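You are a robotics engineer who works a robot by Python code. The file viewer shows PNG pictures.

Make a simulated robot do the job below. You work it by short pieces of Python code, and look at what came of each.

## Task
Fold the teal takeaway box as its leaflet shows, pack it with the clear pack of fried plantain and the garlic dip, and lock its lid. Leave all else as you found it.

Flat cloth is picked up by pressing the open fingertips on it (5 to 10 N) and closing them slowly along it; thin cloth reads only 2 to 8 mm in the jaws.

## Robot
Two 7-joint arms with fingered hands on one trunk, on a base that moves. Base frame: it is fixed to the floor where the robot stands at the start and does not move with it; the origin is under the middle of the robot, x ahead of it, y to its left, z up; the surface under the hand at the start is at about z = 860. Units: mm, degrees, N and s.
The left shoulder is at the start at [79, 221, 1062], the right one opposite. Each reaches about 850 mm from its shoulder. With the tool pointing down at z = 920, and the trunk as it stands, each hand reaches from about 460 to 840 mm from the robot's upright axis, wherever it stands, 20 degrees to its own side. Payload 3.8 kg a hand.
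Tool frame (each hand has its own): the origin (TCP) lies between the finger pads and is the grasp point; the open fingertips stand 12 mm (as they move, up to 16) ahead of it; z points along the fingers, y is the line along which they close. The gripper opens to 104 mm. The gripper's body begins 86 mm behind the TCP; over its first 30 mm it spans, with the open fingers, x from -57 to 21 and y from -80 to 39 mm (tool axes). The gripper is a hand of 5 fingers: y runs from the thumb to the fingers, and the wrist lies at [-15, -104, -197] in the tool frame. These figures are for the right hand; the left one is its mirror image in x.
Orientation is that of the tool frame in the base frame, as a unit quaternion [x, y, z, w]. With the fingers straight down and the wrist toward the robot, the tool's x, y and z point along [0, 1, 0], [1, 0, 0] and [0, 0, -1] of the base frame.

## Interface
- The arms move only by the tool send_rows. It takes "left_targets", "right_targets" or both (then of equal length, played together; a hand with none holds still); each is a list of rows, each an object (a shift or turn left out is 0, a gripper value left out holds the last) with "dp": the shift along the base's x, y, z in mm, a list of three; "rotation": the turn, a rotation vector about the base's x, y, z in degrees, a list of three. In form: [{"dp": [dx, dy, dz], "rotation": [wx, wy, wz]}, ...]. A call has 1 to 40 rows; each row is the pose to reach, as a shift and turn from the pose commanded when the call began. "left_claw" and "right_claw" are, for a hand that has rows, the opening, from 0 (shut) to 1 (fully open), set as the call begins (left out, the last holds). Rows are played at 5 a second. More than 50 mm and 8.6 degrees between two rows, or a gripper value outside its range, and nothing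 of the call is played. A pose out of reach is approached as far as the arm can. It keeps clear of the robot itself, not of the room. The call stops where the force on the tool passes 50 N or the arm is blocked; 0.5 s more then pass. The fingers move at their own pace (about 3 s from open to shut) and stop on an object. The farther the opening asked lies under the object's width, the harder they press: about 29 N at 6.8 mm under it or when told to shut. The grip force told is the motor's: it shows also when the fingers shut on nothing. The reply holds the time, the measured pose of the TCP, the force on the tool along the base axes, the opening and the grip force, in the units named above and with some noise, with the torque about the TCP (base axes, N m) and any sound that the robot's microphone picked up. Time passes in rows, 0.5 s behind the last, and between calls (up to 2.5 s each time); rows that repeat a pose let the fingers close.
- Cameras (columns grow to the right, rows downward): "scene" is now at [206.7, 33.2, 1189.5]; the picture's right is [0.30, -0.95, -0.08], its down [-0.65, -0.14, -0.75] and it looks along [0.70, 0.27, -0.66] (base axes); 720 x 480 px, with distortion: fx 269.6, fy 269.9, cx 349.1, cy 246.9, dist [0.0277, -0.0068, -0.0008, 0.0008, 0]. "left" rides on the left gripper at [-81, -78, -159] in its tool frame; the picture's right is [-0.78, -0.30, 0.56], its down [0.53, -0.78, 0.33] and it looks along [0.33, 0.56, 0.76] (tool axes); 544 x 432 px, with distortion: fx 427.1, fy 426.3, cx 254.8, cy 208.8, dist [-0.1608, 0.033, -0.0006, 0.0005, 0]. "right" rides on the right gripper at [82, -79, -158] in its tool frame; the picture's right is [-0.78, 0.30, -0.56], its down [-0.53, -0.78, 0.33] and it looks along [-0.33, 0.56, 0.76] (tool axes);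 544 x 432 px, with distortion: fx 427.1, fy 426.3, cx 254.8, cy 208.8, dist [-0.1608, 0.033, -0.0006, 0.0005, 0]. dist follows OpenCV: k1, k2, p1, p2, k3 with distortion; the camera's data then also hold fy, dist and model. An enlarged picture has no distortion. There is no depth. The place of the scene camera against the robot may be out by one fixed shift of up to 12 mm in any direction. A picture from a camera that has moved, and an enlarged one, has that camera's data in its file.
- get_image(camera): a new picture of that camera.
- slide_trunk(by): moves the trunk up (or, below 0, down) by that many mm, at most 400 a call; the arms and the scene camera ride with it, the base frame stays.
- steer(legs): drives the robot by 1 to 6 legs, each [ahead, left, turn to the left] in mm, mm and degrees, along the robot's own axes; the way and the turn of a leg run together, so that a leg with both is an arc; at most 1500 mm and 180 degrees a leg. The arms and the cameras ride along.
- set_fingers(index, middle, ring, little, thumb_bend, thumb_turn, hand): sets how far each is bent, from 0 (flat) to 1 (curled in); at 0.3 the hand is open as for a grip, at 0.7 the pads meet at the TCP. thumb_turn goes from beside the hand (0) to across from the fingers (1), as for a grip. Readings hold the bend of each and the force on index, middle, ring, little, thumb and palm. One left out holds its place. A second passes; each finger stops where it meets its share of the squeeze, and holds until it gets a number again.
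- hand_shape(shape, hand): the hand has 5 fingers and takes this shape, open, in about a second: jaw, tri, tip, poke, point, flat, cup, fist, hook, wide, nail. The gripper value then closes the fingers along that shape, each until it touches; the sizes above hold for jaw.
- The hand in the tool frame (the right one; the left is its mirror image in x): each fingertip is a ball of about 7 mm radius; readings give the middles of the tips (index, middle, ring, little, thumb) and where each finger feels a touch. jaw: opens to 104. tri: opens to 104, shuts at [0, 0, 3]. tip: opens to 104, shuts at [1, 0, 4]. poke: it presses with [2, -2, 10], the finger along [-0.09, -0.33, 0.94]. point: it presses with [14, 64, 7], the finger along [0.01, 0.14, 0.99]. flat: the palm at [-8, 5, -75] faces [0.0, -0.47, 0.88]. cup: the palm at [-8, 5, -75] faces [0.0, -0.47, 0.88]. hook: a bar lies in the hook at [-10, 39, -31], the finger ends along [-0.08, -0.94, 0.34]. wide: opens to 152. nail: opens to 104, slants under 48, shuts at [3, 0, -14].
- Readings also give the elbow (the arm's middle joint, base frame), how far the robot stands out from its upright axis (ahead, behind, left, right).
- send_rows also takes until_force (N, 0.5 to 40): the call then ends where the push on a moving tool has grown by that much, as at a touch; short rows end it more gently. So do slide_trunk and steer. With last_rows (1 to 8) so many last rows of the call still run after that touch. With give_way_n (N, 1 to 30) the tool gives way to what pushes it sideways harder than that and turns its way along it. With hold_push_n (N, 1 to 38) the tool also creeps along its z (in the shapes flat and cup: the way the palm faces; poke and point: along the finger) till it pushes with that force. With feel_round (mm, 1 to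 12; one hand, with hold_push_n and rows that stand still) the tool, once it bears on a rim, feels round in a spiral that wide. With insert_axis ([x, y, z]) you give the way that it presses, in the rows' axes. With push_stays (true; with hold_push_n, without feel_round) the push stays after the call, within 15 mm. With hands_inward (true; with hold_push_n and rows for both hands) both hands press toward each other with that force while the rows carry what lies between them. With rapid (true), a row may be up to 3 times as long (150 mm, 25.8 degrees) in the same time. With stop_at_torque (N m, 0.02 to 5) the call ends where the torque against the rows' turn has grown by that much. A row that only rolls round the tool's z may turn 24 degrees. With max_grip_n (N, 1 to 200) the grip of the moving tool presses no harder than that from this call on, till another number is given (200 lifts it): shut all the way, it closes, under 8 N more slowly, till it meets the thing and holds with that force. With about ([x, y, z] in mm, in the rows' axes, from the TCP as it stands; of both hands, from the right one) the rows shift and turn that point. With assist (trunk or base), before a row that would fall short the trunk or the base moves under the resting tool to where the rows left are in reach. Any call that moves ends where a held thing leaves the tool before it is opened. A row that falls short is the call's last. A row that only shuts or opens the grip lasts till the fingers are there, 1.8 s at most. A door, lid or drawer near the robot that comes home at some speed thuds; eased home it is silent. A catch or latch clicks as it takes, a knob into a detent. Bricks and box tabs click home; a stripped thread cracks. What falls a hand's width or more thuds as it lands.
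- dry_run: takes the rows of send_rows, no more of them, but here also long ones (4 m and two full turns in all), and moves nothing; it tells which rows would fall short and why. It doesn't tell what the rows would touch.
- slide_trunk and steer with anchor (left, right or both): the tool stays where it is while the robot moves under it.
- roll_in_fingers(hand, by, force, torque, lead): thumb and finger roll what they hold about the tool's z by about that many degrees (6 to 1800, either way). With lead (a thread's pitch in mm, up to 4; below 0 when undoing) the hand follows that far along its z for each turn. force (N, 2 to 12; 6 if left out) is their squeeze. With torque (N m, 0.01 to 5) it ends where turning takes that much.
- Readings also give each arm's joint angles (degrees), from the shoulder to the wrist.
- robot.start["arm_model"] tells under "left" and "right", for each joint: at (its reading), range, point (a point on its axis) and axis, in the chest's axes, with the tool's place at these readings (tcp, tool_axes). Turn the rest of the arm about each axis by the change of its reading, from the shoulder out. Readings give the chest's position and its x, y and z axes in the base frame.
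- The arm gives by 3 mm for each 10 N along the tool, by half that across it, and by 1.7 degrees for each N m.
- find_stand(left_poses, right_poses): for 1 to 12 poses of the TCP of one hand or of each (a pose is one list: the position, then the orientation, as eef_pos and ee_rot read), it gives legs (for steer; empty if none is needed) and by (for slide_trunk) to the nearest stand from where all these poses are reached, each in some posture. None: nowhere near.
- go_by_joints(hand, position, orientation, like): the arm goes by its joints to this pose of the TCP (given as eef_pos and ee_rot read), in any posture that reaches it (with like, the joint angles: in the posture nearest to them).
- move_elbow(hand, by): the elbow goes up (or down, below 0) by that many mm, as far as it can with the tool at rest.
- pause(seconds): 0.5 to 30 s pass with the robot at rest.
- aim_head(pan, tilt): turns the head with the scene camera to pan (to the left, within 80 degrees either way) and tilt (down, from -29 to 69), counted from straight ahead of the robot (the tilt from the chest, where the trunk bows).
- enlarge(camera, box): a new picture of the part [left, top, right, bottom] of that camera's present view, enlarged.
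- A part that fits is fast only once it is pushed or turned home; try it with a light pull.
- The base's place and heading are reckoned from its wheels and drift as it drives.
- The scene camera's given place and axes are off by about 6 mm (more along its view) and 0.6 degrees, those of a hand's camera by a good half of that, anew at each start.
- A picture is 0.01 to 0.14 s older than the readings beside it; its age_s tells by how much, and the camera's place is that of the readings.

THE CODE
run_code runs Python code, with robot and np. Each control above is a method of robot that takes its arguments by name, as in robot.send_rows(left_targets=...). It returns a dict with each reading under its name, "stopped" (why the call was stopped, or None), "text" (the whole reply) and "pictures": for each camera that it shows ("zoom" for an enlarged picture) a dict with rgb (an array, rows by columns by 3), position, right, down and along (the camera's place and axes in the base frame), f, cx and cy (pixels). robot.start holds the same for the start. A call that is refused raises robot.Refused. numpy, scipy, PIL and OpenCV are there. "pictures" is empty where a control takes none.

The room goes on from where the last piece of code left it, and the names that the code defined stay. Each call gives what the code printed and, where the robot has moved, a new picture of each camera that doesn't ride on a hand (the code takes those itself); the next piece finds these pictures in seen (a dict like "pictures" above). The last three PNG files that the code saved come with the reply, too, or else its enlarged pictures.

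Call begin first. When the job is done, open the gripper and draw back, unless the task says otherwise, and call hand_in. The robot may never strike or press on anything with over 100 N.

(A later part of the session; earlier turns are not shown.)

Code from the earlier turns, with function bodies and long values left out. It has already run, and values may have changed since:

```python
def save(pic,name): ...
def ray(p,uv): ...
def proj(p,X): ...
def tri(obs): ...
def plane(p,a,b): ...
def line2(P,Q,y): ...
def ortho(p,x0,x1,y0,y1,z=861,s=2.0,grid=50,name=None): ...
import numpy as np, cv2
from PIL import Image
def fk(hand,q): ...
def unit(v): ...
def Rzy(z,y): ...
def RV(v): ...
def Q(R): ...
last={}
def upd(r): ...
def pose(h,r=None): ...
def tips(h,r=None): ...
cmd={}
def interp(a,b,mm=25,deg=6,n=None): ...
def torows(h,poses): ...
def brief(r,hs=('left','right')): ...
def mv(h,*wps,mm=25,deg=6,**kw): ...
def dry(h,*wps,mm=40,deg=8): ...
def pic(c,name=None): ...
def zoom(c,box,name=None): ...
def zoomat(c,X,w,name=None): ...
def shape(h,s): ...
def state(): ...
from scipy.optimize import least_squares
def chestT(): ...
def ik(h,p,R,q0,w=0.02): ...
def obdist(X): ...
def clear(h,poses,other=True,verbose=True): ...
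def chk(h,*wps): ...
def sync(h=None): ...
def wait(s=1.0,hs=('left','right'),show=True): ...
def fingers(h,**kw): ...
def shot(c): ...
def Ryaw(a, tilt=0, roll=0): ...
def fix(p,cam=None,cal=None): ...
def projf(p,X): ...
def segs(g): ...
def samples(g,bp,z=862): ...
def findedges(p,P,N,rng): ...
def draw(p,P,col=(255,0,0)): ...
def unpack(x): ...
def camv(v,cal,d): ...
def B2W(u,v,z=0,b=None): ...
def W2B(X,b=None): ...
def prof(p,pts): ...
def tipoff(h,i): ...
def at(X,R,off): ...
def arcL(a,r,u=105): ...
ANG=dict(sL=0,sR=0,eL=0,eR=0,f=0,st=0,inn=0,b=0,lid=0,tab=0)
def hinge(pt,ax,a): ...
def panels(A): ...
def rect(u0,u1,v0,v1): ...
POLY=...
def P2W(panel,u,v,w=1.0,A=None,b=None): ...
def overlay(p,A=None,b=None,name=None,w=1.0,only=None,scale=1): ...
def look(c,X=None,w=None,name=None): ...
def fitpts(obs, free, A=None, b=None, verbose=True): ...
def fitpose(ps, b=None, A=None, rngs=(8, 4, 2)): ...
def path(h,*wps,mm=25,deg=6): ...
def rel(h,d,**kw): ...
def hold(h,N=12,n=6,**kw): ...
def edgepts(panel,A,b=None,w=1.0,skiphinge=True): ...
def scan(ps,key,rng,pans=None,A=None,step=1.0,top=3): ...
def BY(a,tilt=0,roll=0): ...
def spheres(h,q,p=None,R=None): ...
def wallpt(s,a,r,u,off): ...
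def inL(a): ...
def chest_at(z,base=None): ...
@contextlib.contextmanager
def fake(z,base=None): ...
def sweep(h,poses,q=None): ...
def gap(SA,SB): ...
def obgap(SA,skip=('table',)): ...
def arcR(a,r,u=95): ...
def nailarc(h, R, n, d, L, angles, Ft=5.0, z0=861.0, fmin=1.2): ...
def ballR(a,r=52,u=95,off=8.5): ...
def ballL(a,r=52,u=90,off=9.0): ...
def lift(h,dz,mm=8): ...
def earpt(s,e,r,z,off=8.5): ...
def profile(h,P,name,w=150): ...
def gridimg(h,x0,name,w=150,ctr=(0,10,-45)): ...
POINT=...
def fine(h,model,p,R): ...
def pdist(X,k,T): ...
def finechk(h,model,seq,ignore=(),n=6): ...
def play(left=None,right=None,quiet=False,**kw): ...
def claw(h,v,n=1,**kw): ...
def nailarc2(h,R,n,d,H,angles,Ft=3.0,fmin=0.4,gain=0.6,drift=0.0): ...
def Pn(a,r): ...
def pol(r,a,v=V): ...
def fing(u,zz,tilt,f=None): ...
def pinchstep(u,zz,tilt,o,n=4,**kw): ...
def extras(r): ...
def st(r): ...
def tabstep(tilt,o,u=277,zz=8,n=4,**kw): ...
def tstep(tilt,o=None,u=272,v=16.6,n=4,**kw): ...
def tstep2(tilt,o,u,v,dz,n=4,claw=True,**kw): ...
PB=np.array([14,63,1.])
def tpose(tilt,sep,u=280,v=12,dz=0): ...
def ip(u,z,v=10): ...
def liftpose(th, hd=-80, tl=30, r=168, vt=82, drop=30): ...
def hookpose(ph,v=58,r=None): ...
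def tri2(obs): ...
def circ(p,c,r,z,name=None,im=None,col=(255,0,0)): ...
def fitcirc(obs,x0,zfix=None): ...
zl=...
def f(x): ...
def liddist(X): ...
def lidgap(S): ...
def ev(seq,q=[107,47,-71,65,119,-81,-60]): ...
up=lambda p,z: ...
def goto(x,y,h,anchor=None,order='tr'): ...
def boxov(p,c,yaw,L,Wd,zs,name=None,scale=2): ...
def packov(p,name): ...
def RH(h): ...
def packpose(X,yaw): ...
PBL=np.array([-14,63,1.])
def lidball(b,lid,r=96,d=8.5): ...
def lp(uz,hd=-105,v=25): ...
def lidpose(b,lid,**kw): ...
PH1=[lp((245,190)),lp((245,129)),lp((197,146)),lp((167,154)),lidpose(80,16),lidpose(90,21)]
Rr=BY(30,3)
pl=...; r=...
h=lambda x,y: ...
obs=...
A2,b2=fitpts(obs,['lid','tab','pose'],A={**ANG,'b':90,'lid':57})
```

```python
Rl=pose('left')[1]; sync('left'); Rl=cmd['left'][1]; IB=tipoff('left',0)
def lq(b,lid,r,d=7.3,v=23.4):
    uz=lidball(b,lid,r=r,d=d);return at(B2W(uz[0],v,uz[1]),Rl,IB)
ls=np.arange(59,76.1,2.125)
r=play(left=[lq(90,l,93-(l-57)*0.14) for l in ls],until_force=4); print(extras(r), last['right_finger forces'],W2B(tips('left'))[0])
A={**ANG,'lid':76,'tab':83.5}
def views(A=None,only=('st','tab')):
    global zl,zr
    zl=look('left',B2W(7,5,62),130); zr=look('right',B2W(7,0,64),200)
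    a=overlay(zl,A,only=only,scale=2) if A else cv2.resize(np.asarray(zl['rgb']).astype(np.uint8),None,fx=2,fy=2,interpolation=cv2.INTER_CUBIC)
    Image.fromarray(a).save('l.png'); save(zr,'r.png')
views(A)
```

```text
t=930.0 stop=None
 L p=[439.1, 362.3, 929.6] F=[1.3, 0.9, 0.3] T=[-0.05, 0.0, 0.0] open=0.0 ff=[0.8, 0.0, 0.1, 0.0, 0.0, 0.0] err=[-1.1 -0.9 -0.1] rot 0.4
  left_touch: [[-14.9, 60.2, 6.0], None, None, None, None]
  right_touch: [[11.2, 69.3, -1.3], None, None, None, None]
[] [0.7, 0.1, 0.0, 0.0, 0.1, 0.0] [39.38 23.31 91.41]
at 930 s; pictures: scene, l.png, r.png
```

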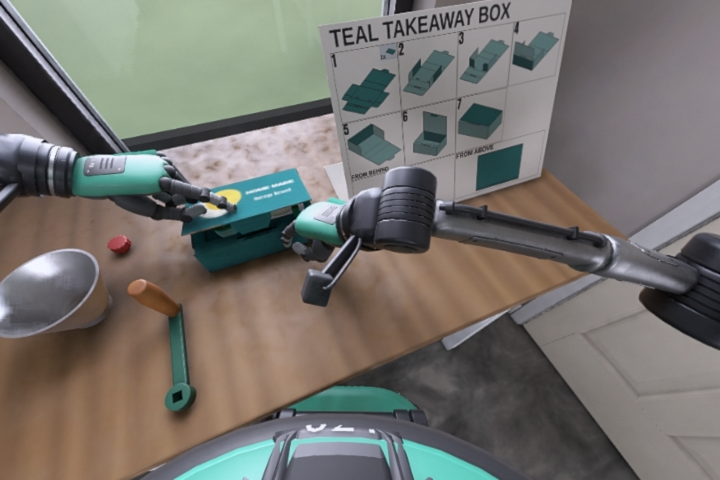

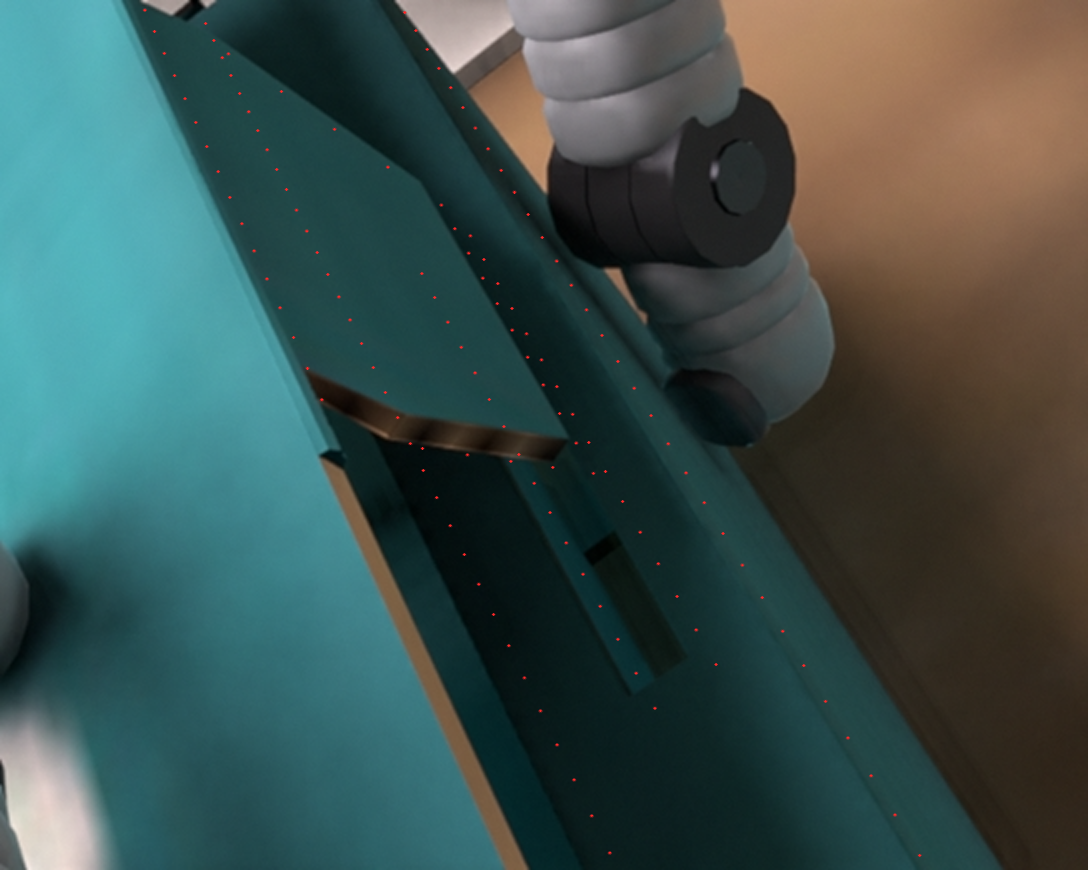

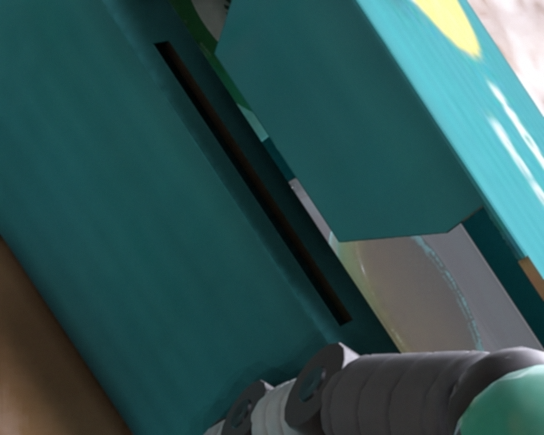

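```python
r=play(left=[lq(89,77.3,90.2),lq(88,79,90.1),lq(87,80.8,90),lq(86.8,82,89.9),lq(86.8,82,89.9)],until_force=4); print(extras(r), last['right_finger forces'],W2B(tips('left'))[0])
views()
```

```text
t=931.3 stop=None
 L p=[441.9, 362.0, 924.9] F=[-0.4, -0.4, 0.1] T=[-0.01, -0.04, 0.02] open=0.0 ff=[0.7, 0.0, 0.1, 0.1, 0.0, 0.0] err=[-0.8 -1.3 -0.4] rot 0.5
  left_touch: [[-14.6, 60.6, 6.1], None, None, None, None]
  right_touch: [[10.3, 69.4, -2.4], None, None, None, None]
[] [0.6, 0.0, 0.1, 0.0, 0.1, 0.0] [42.07 22.95 86.62]
at 931 s; pictures: scene, l.png, r.png
```

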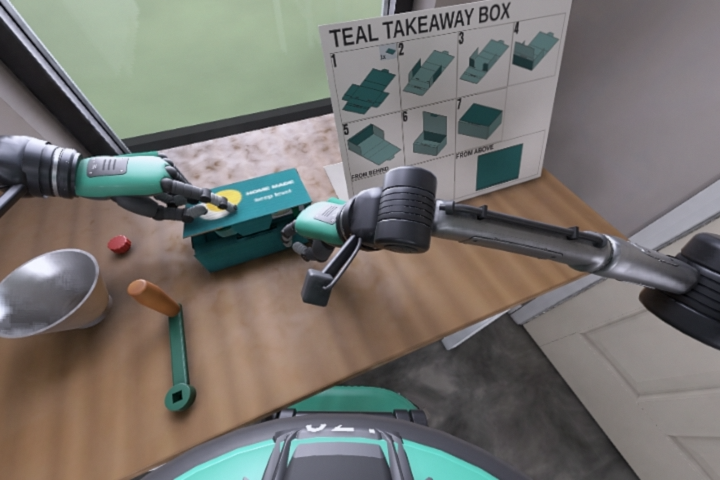

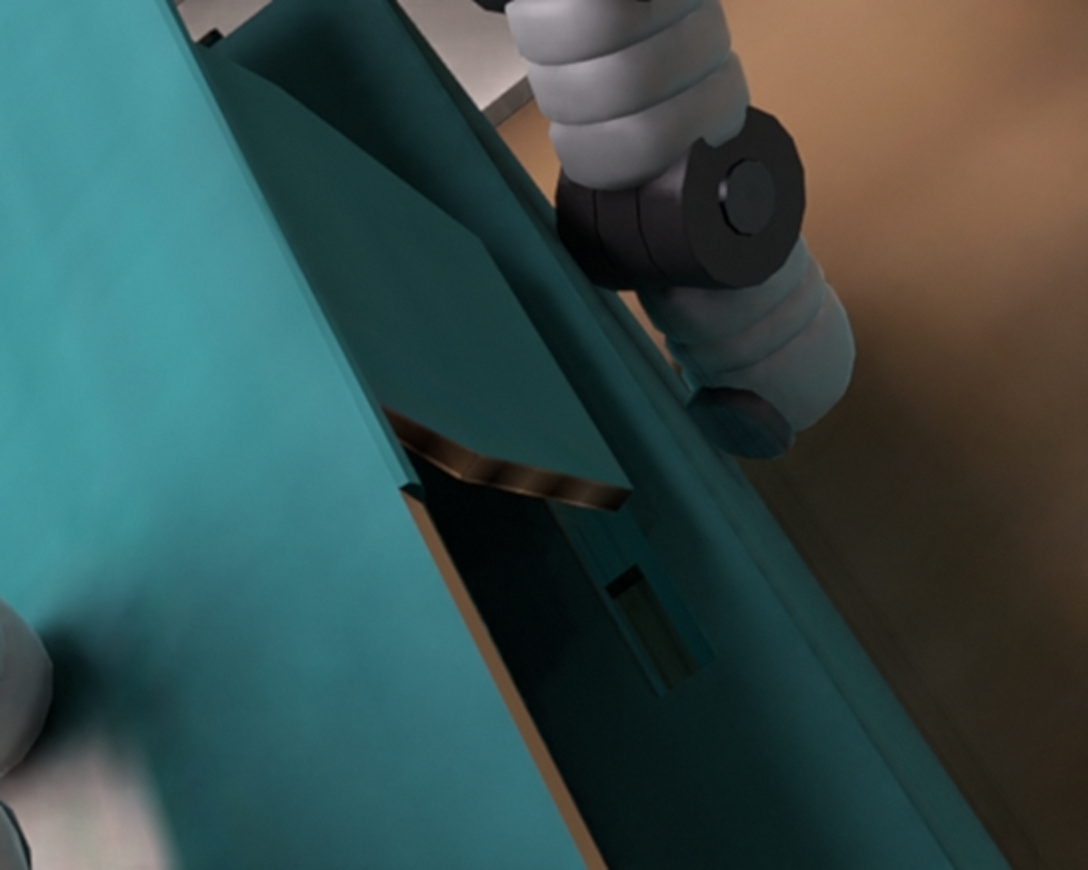

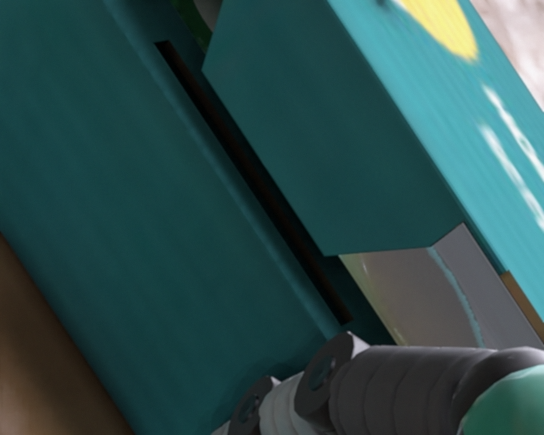

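```python
def tipmeas(Ls,Lt,Rs,Rt):
    S=lambda u,v:B2W(u,v,59.2)
    oL=np.mean([np.array(q)-projf(zl,S(*k))[0] for k,q in Ls],0); oR=np.mean([np.array(q)-projf(zr,S(*k))[0] for k,q in Rs],0)
    def f(x): return np.concatenate([projf(zl,B2W(x[0],x[2]+v,x[1]))[0]+oL-q for v,q in Lt]+[projf(zr,B2W(x[0],x[2]+v,x[1]))[0]+oR-q for v,q in Rt])
    s=least_squares(f,[6,62,0]);print('outer tip edge u,z,v',np.round(s.x,2),'res',np.round(s.fun,1),'off',oL,oR)
    print([np.round(np.array(q)-projf(zl,S(*k))[0]-oL,1) for k,q in Ls],[np.round(np.array(q)-projf(zr,S(*k))[0]-oR,1) for k,q in Rs]);return s.x
x=tipmeas([((4.6,31.4),h(715,657)),((9.3,31.4),h(662,697))],[(20.3,h(633,490)),(-20.3,h(481,239))],
 [((4.6,31.4),(154,42)),((9.3,31.4),(167,41)),((4.6,-31.4),(340,324)),((9.3,-31.4),(352,320))],[(20.3,(202,70)),(-20.3,(326,255))])
```

```text
outer tip edge u,z,v [ 3.4  65.58 -0.01] res [-0.8  1.9 -1.  -2.5 -0.5 -1.2 -1.7  1.9] off [6.64 3.41] [-2.27  5.16]
[array([-2.1,  1.2]), array([ 2.1, -1.2])] [array([ 0.6, -0.3]), array([-2.6,  0.6]), array([ 1.7, -1.3]), array([0.4, 1. ])]
at 931 s; pictures: none, as the robot has not moved
```

```python
def nudge(du,dz,n=3,**kw):
    sync('left');p,R=cmd['left'];p2=p+B2W(du,0,dz)-B2W(0,0,0)
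    r=play(left=interp((p,R),(p2,R),n=n)+[(p2,R)],quiet=True,**kw)
    print('ball',W2B(tips('left'))[0],'F',r['left_contact_force'],r['left_finger forces'][0],'R',r['right_finger forces'][0],r['stopped'],extras(r));return r
r=nudge(2.6,-3.2,until_force=3)
views()
```

```text
ball [46.19 24.07 83.82] F [0.8, 0.4, 1.1] 0.7 R 0.1 None []
at 933 s; pictures: scene, l.png, r.png
```

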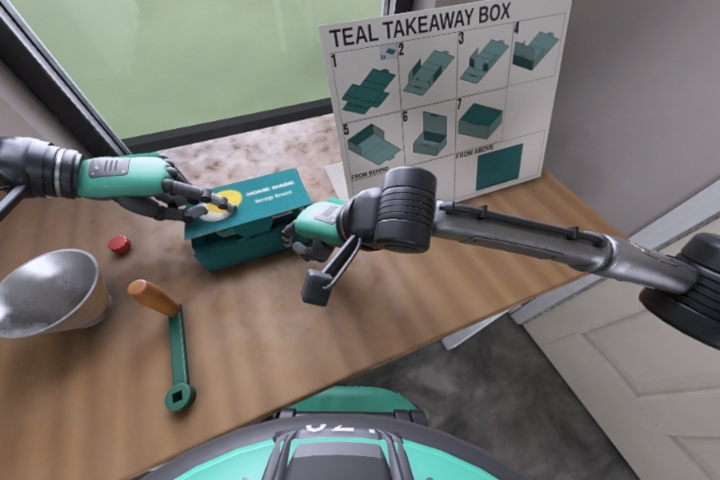

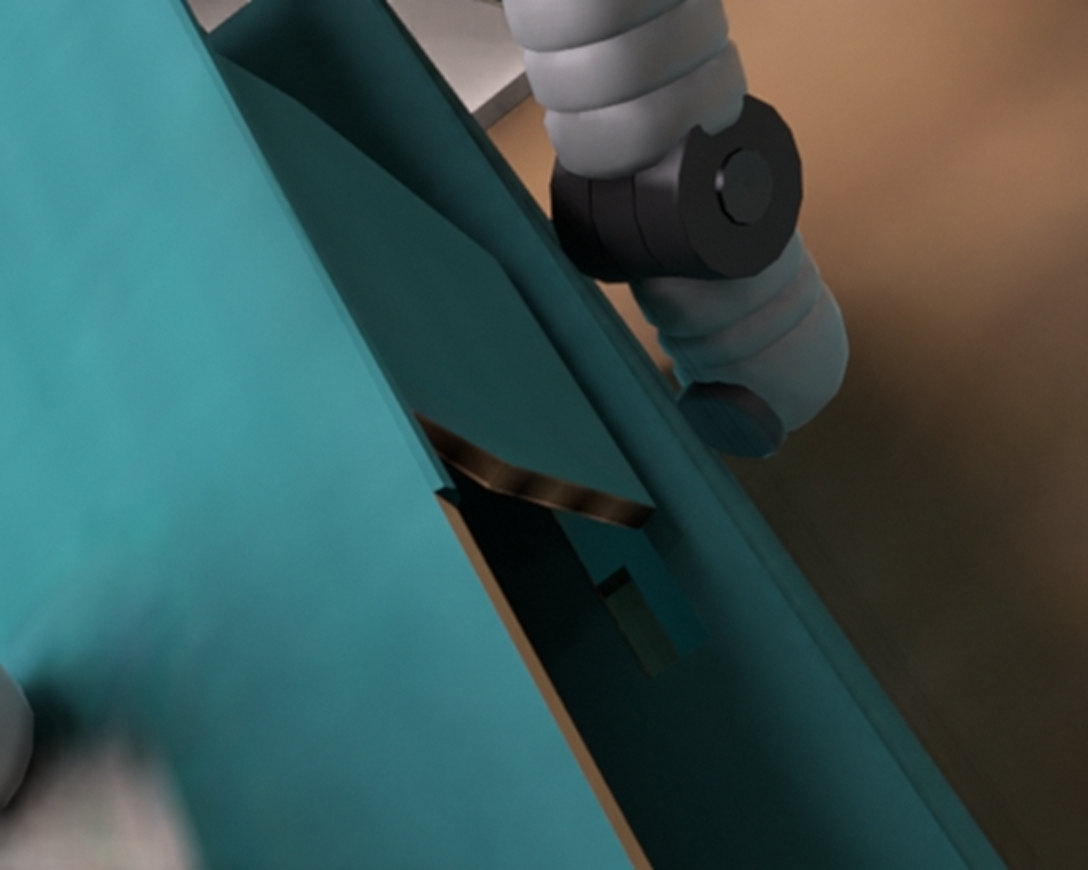

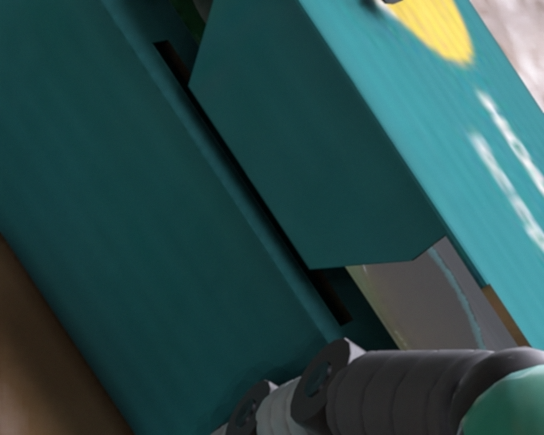

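```python
x=tipmeas([((4.6,31.4),h(708,637)),((9.3,31.4),h(652,679))],[(20.3,h(656,508)),(-20.3,h(494,258))],
 [((4.6,31.4),(153,42)),((9.3,31.4),(166,41)),((4.6,-31.4),(340,325)),((9.3,-31.4),(352,321))],[(20.3,(189,86)),(-20.3,(310,269))])
print(last['left_touch'])
pl=look('left',B2W(120,96,50),120,name='l.png')
```

```text
outer tip edge u,z,v [ 3.39 61.65 -0.11] res [-0.7  2.3  1.1 -2.4  0.1 -1.1  0.3  1.3] off [ 2.62 -7.54] [-1.91  4.83]
[array([-1.6,  0.9]), array([ 1.6, -0.9])] [array([ 0.2, -0.8]), array([-3. ,  0.2]), array([ 2.1, -0.9]), array([0.8, 1.4])]
[[-15.2, 60.6, 6.1], None, None, None, None]
at 933 s; pictures: l.png
```

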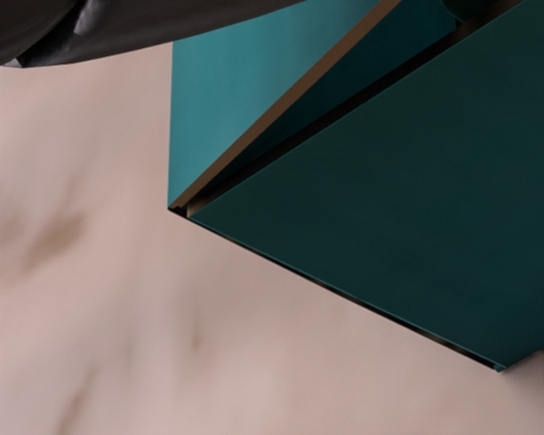

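```python
Rr2=BY(28,6); RB=tipoff('right',0)
rq=lambda u,z,v=-12: at(B2W(u,v,z),Rr2,RB)
W=[at(B2W(-20,-40,30),Rr,RB),rq(-20,74,-25),rq(-5,72)]
b=clear('right',path('right',*W)); d=dry('right',*W);print(d)
finechk('right',POINT,[(*rq(2,72),{'b':90,'lid':79})])
if 'every' in d and b['other'][0]>20:
    r=mv('right',*W,mm=8,until_force=2); print(W2B(tips('right'))[0])
    views()
```

```text
right ik err 0.0 q [ 60.  31. -72. 133.  37. -76.  42.] board:60(knuck2@0) table:61(thumb@0)
every row is in reach
  fine: tab:-4(i0@0) lid:3(i1@0) st:5(i0@0) f:6(i0@0) inn:11(i0@0) eR:36(i0@0)
t=936.0 stop=None
 R p=[331.3, 226.8, 925.6] F=[0.0, 0.0, 0.1] T=[0.0, 0.03, 0.01] open=96.0 ff=[0.0, 0.1, 0.0, 0.1, 0.1, 0.0] err=[-0.1  0.8  0.1] rot 0.6
  left_touch: [[-15.5, 59.7, 5.5], None, None, None, None]
[ -5.27 -10.9   71.54]
at 936 s; pictures: scene, l.png, r.png
```

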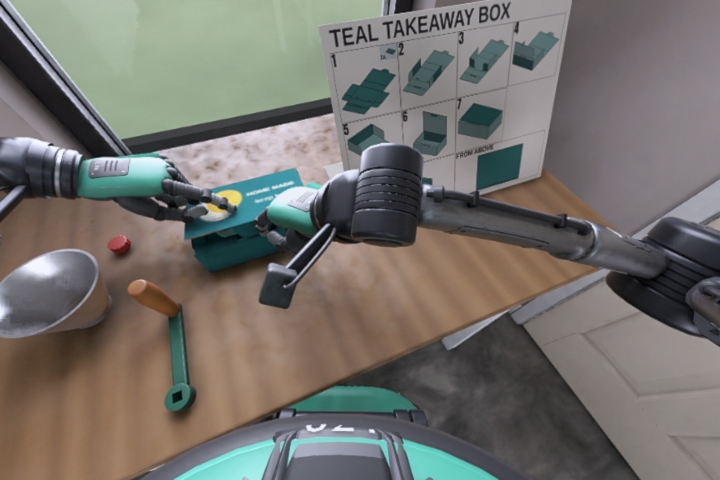

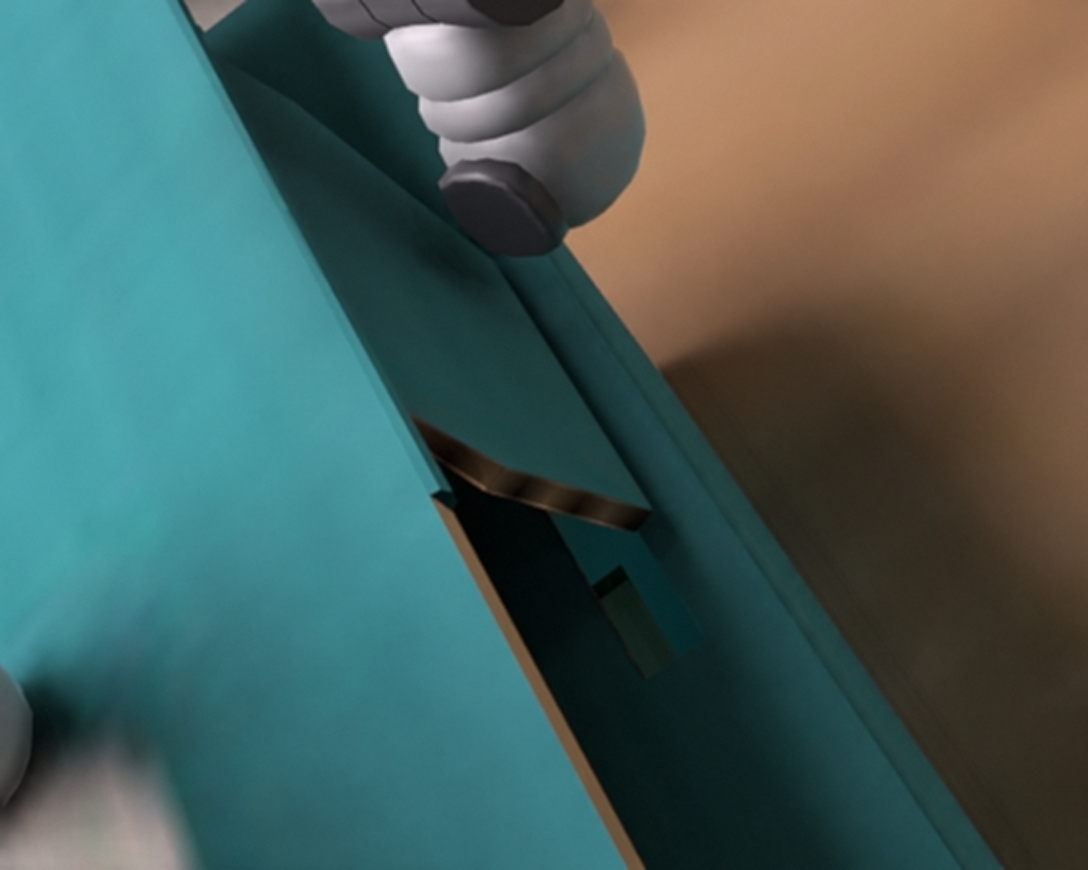

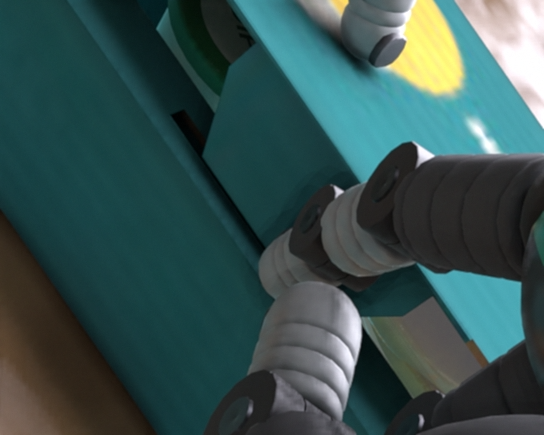

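```python
for u in(-2,0.3):
    r=mv('right',rq(u,72),rq(u,72),mm=1.5,quiet=True); print(W2B(tips('right'))[0],r['right_finger forces'][0],r['left_finger forces'][0],r['stopped'])
views()
```

```text
[ -2.5  -12.36  71.34] 0.3 0.6 None
[ -1.08 -11.48  71.24] 0.3 0.2 None
at 937 s; pictures: scene, l.png, r.png
```

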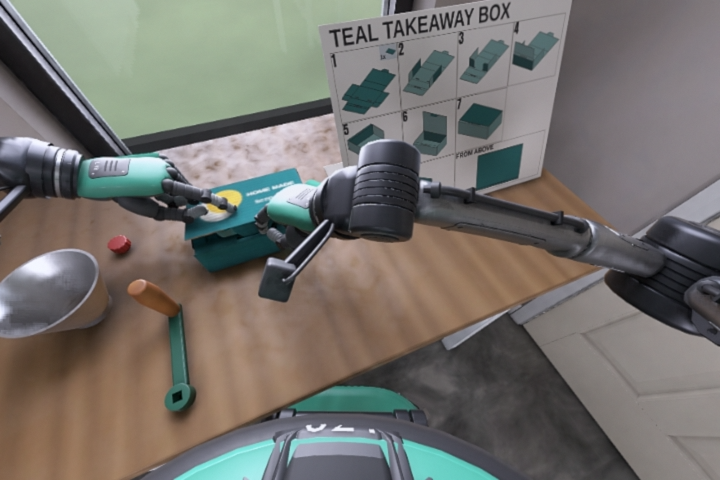

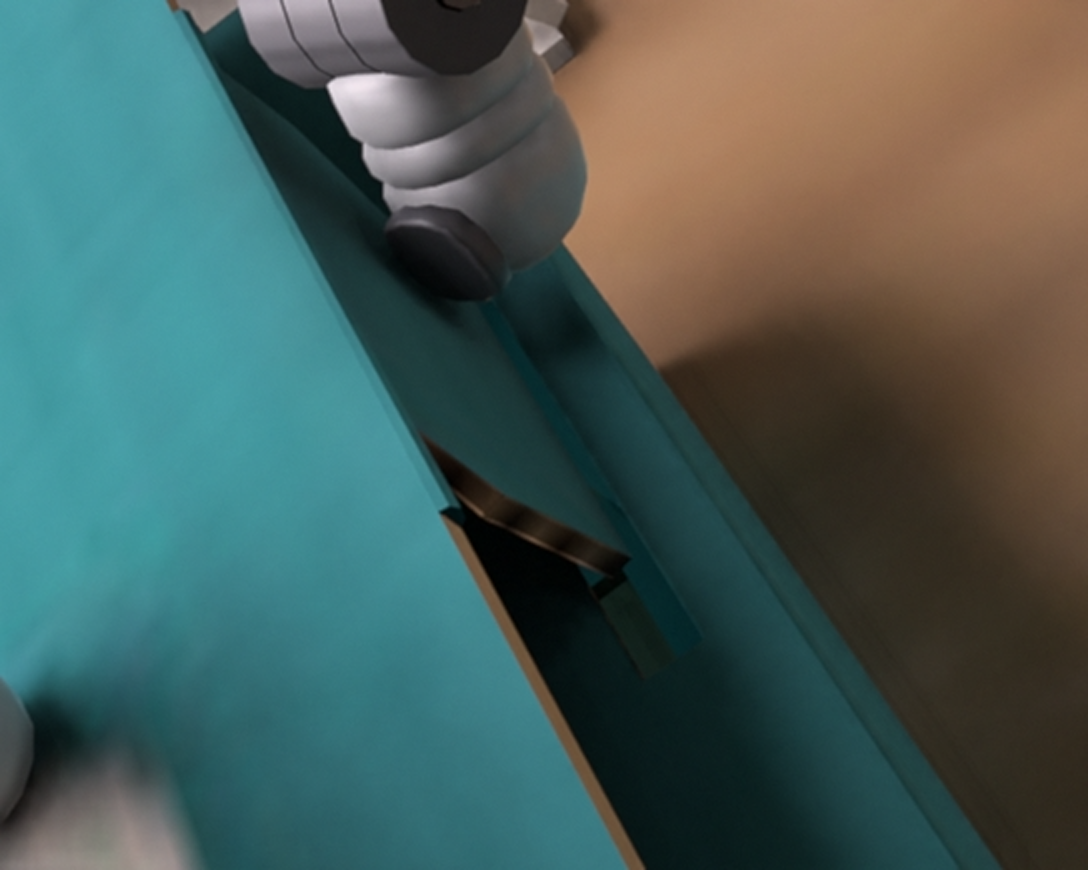

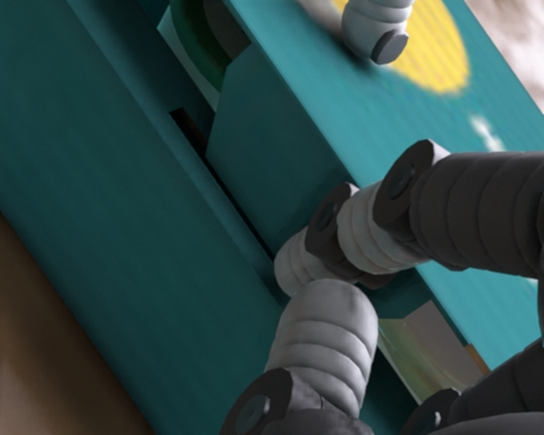

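```python
x=tipmeas([((4.6,31.4),h(704,640)),((9.3,31.4),h(648,681))],[(20.3,h(630,560))],[((4.6,31.4),(169,113)),((9.3,31.4),(182,108))],[(20.3,(205,155))])
if 4.8<x[0]<7.2:
    r=nudge(-0.8,-5,n=4,until_force=3)
    views()
```

```text
outer tip edge u,z,v [ 6.15 59.83 -0.05] res [ 0.3  0.1  0.5 -0.1] off [ 2.53 -4.47] [0.65 3.44]
[array([-1.6,  1.1]), array([ 1.6, -1.1])] [array([ 1.1, -0.1]), array([-1.1,  0.1])]
ball [45.43 23.91 79.13] F [0.1, 0.0, 0.4] 0.7 R 0.2 None []
at 939 s; pictures: scene, l.png, r.png
```

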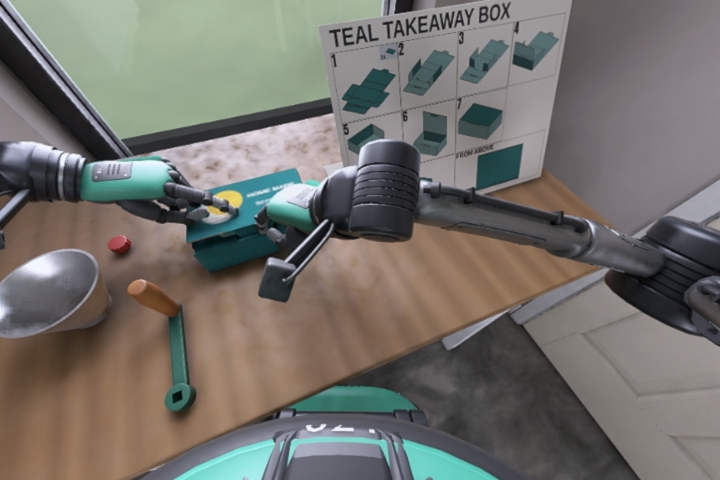

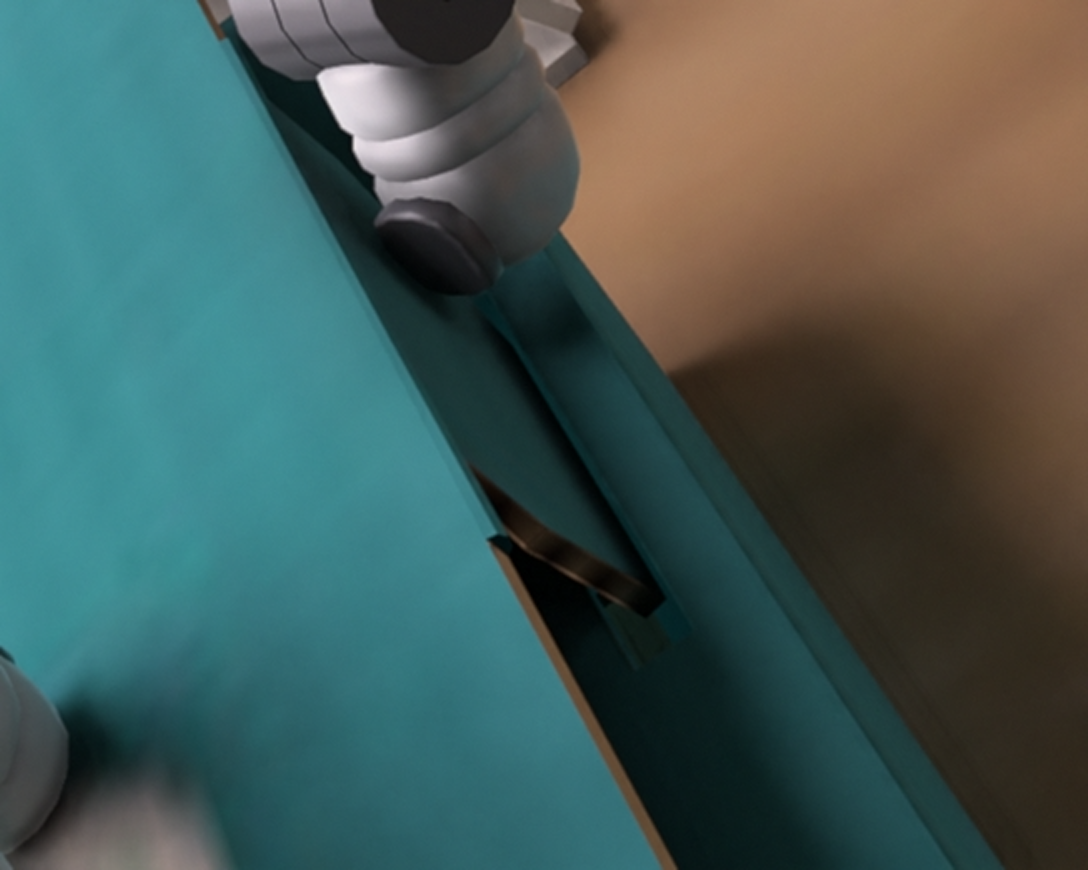

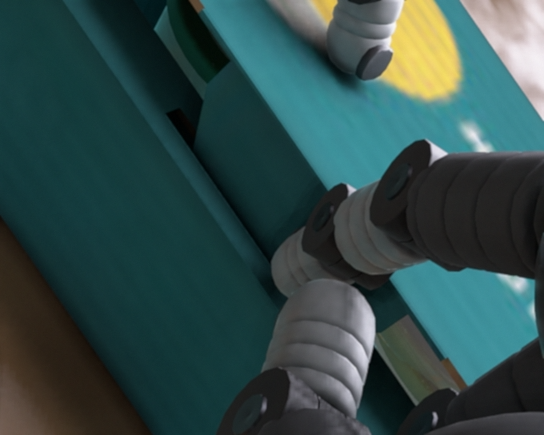

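```python
r=mv('right',rq(-16,72),mm=5,quiet=True)
r=nudge(-1.5,-6,n=4,until_force=4)
r=nudge(-0.5,-4,n=4,until_force=4)
views()
```

```text
ball [43.85 25.24 74.83] F [1.3, 0.6, 1.3] 0.5 R 0.0 None []
ball [43.37 25.85 70.03] F [0.4, 0.8, 1.5] 1.0 R 0.1 None ['heard: click, click']
at 943 s; pictures: scene, l.png, r.png
```

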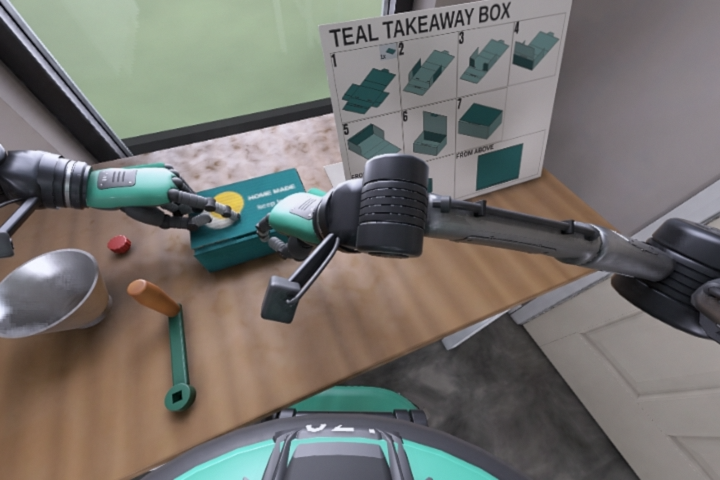

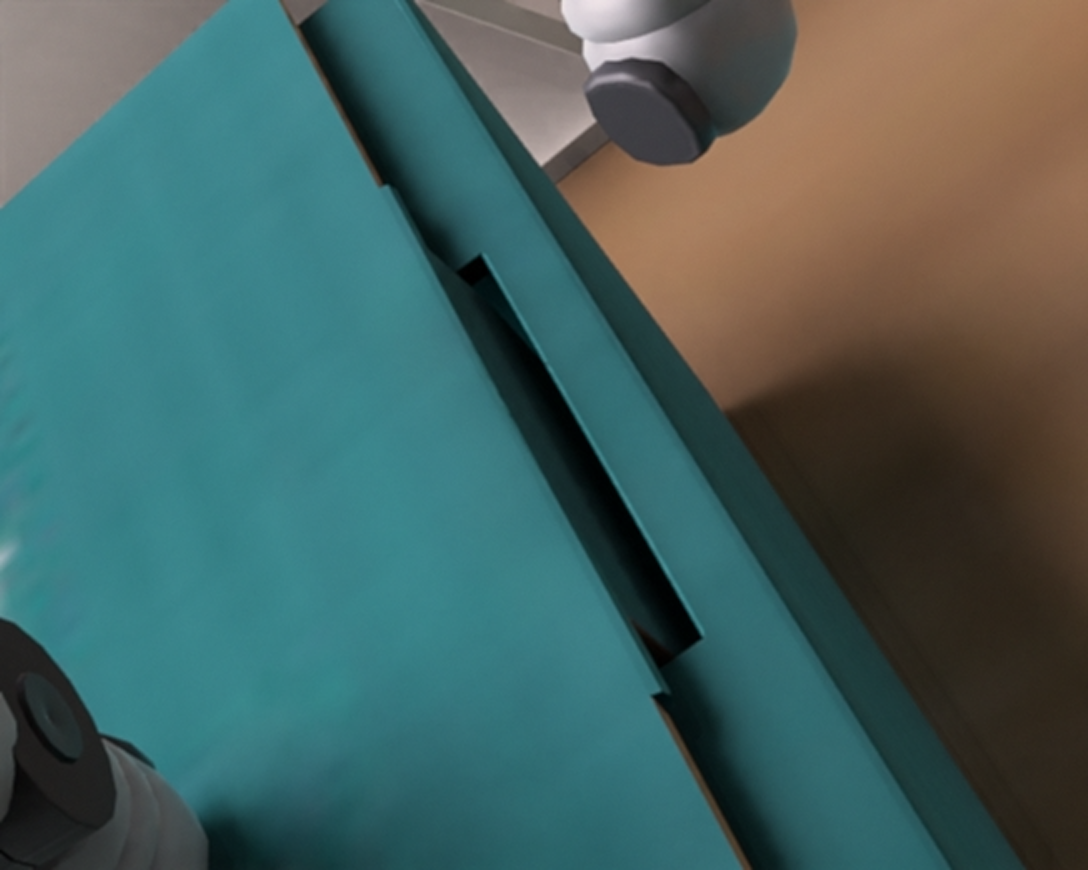

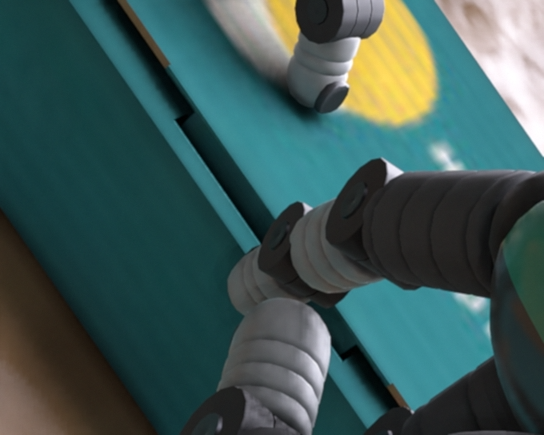

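```python
for k in range(4):
    r=nudge(0,-1.5,n=3,until_force=4)
    if r['left_finger forces'][0]>3: break
views()
```

```text
ball [42.38 24.07 68.3 ] F [0.2, 1.1, 2.3] 2.7 R 0.1 None []
ball [42.32 23.72 67.64] F [0.7, 2.2, 4.9] 5.0 R 0.1 None []
at 945 s; pictures: scene, l.png, r.png
```

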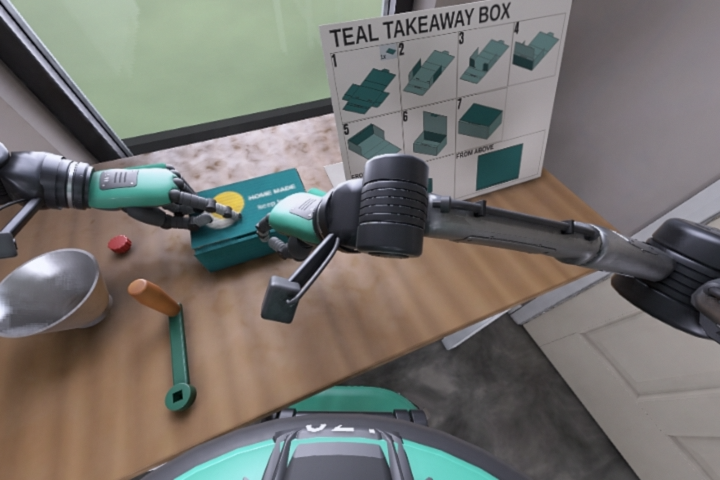

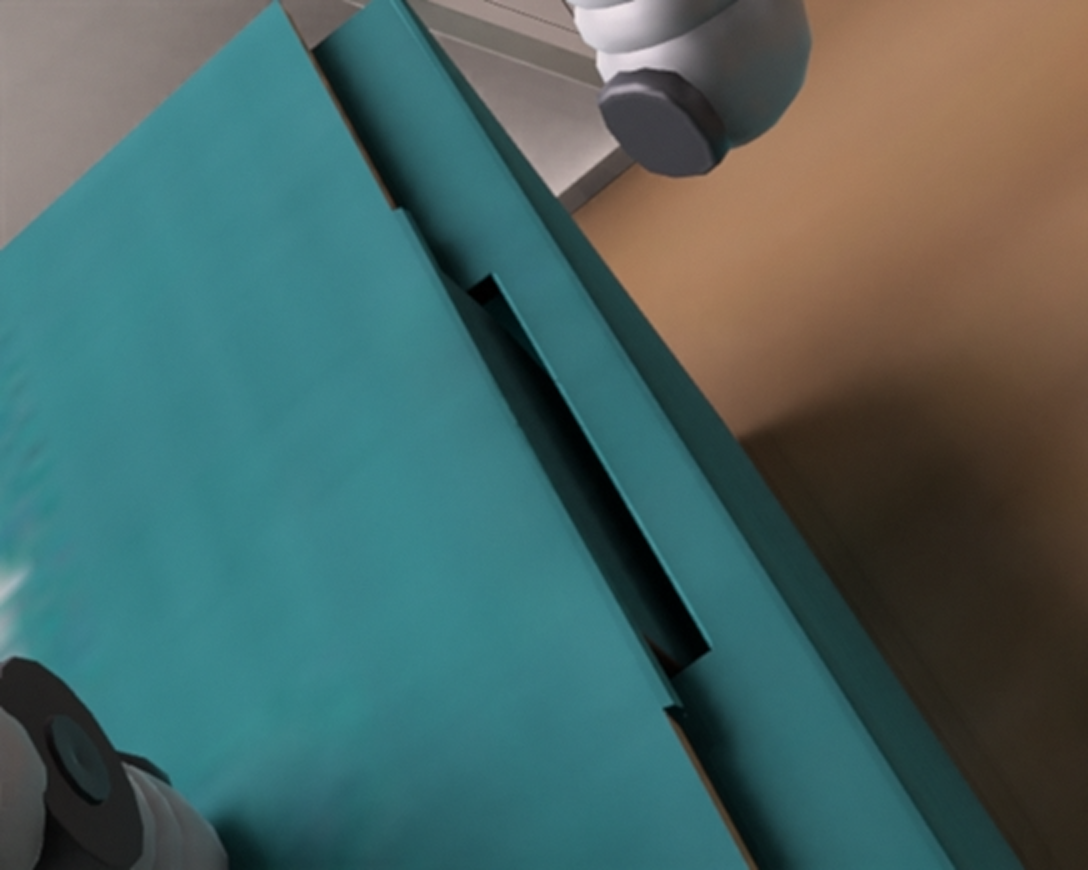

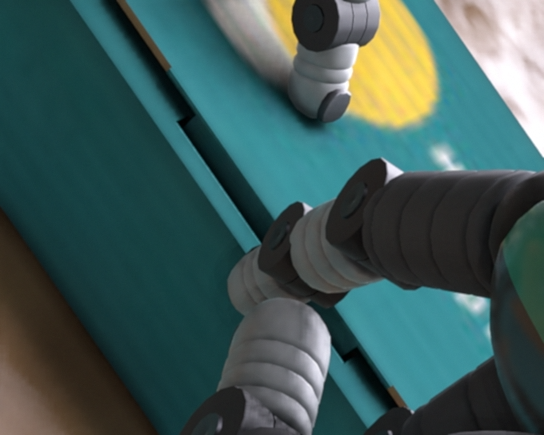

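```python
r=nudge(0,3.5,n=4)
r=nudge(0,4,n=4)
r=nudge(0,8,n=4)
views()
pl=look('left',name='l0.png')
```

```text
ball [44.99 24.35 67.66] F [-1.2, -0.9, 0.6] 1.5 R 0.0 None []
ball [42.97 24.81 73.77] F [0.1, -0.5, -0.4] 0.1 R 0.1 None []
ball [43.96 24.19 79.97] F [0.4, 0.7, 0.5] 0.0 R 0.0 None []
at 949 s; pictures: scene, l.png, r.png, l0.png
```

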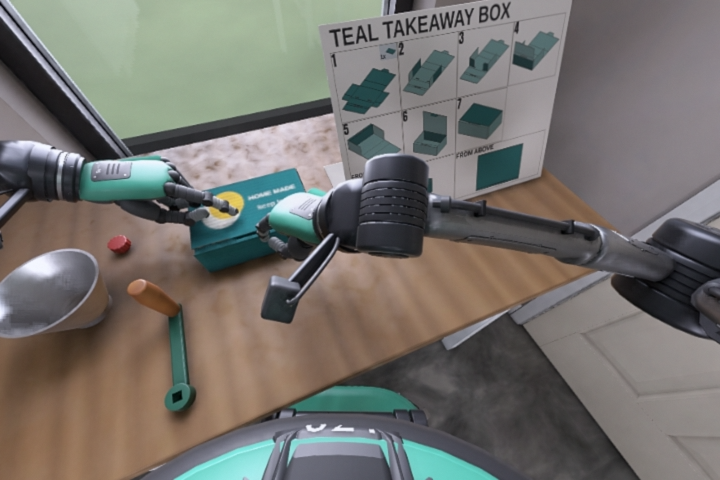

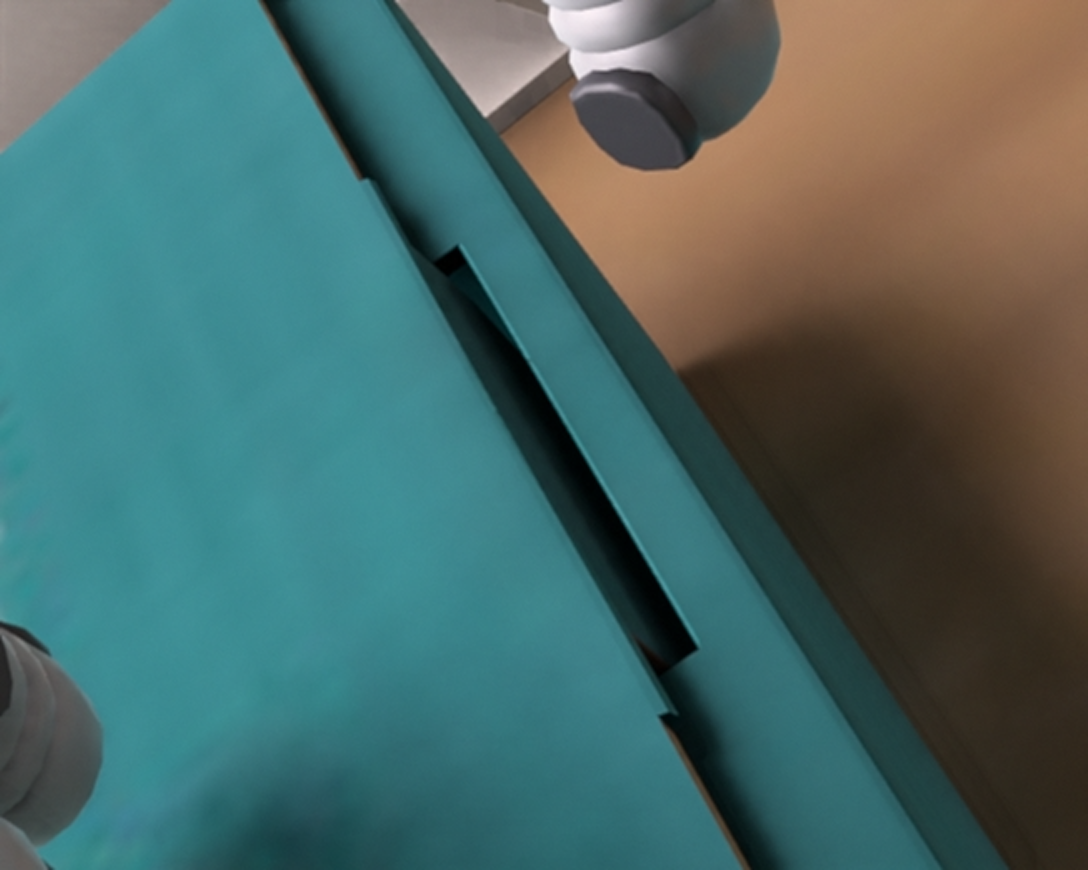

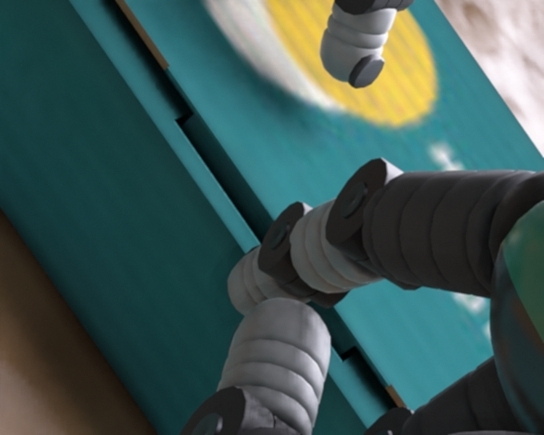

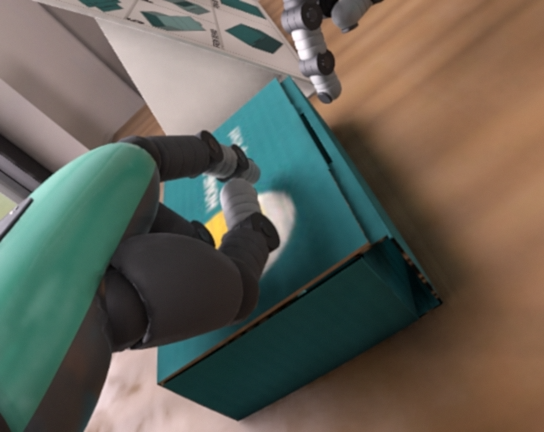

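```python
ANG.update(b=90,lid=90)
T=at(B2W(40,150,75),BY(-112,22),PBL)
W=[(pose('left')[0]+[0,0,25],pose('left')[1]),at(B2W(50,140,105),BY(-112,22),PBL)]
b=clear('left',path('left',*W)); d=dry('left',*W);print(d)
if 'every' in d:
    mv('left',*W,quiet=True)
    pl=look('left',name='l0.png')
    z=look('left',B2W(15,96,40),150); Image.fromarray(np.asarray(z['rgb']).astype(np.uint8)).resize((1088,870),Image.BICUBIC).point(lambda v:min(255,int(255*(v/255)**.65))).save('l.png')
    zr=look('right',B2W(5,50,60),200,name='r.png')
```

```text
left ik err 0.0 q [ 48.  89. -54.  93. 148. -80. -98.] bowl:49(thumb@5)
every row is in reach
at 951 s; pictures: scene, l0.png, l.png, r.png
```

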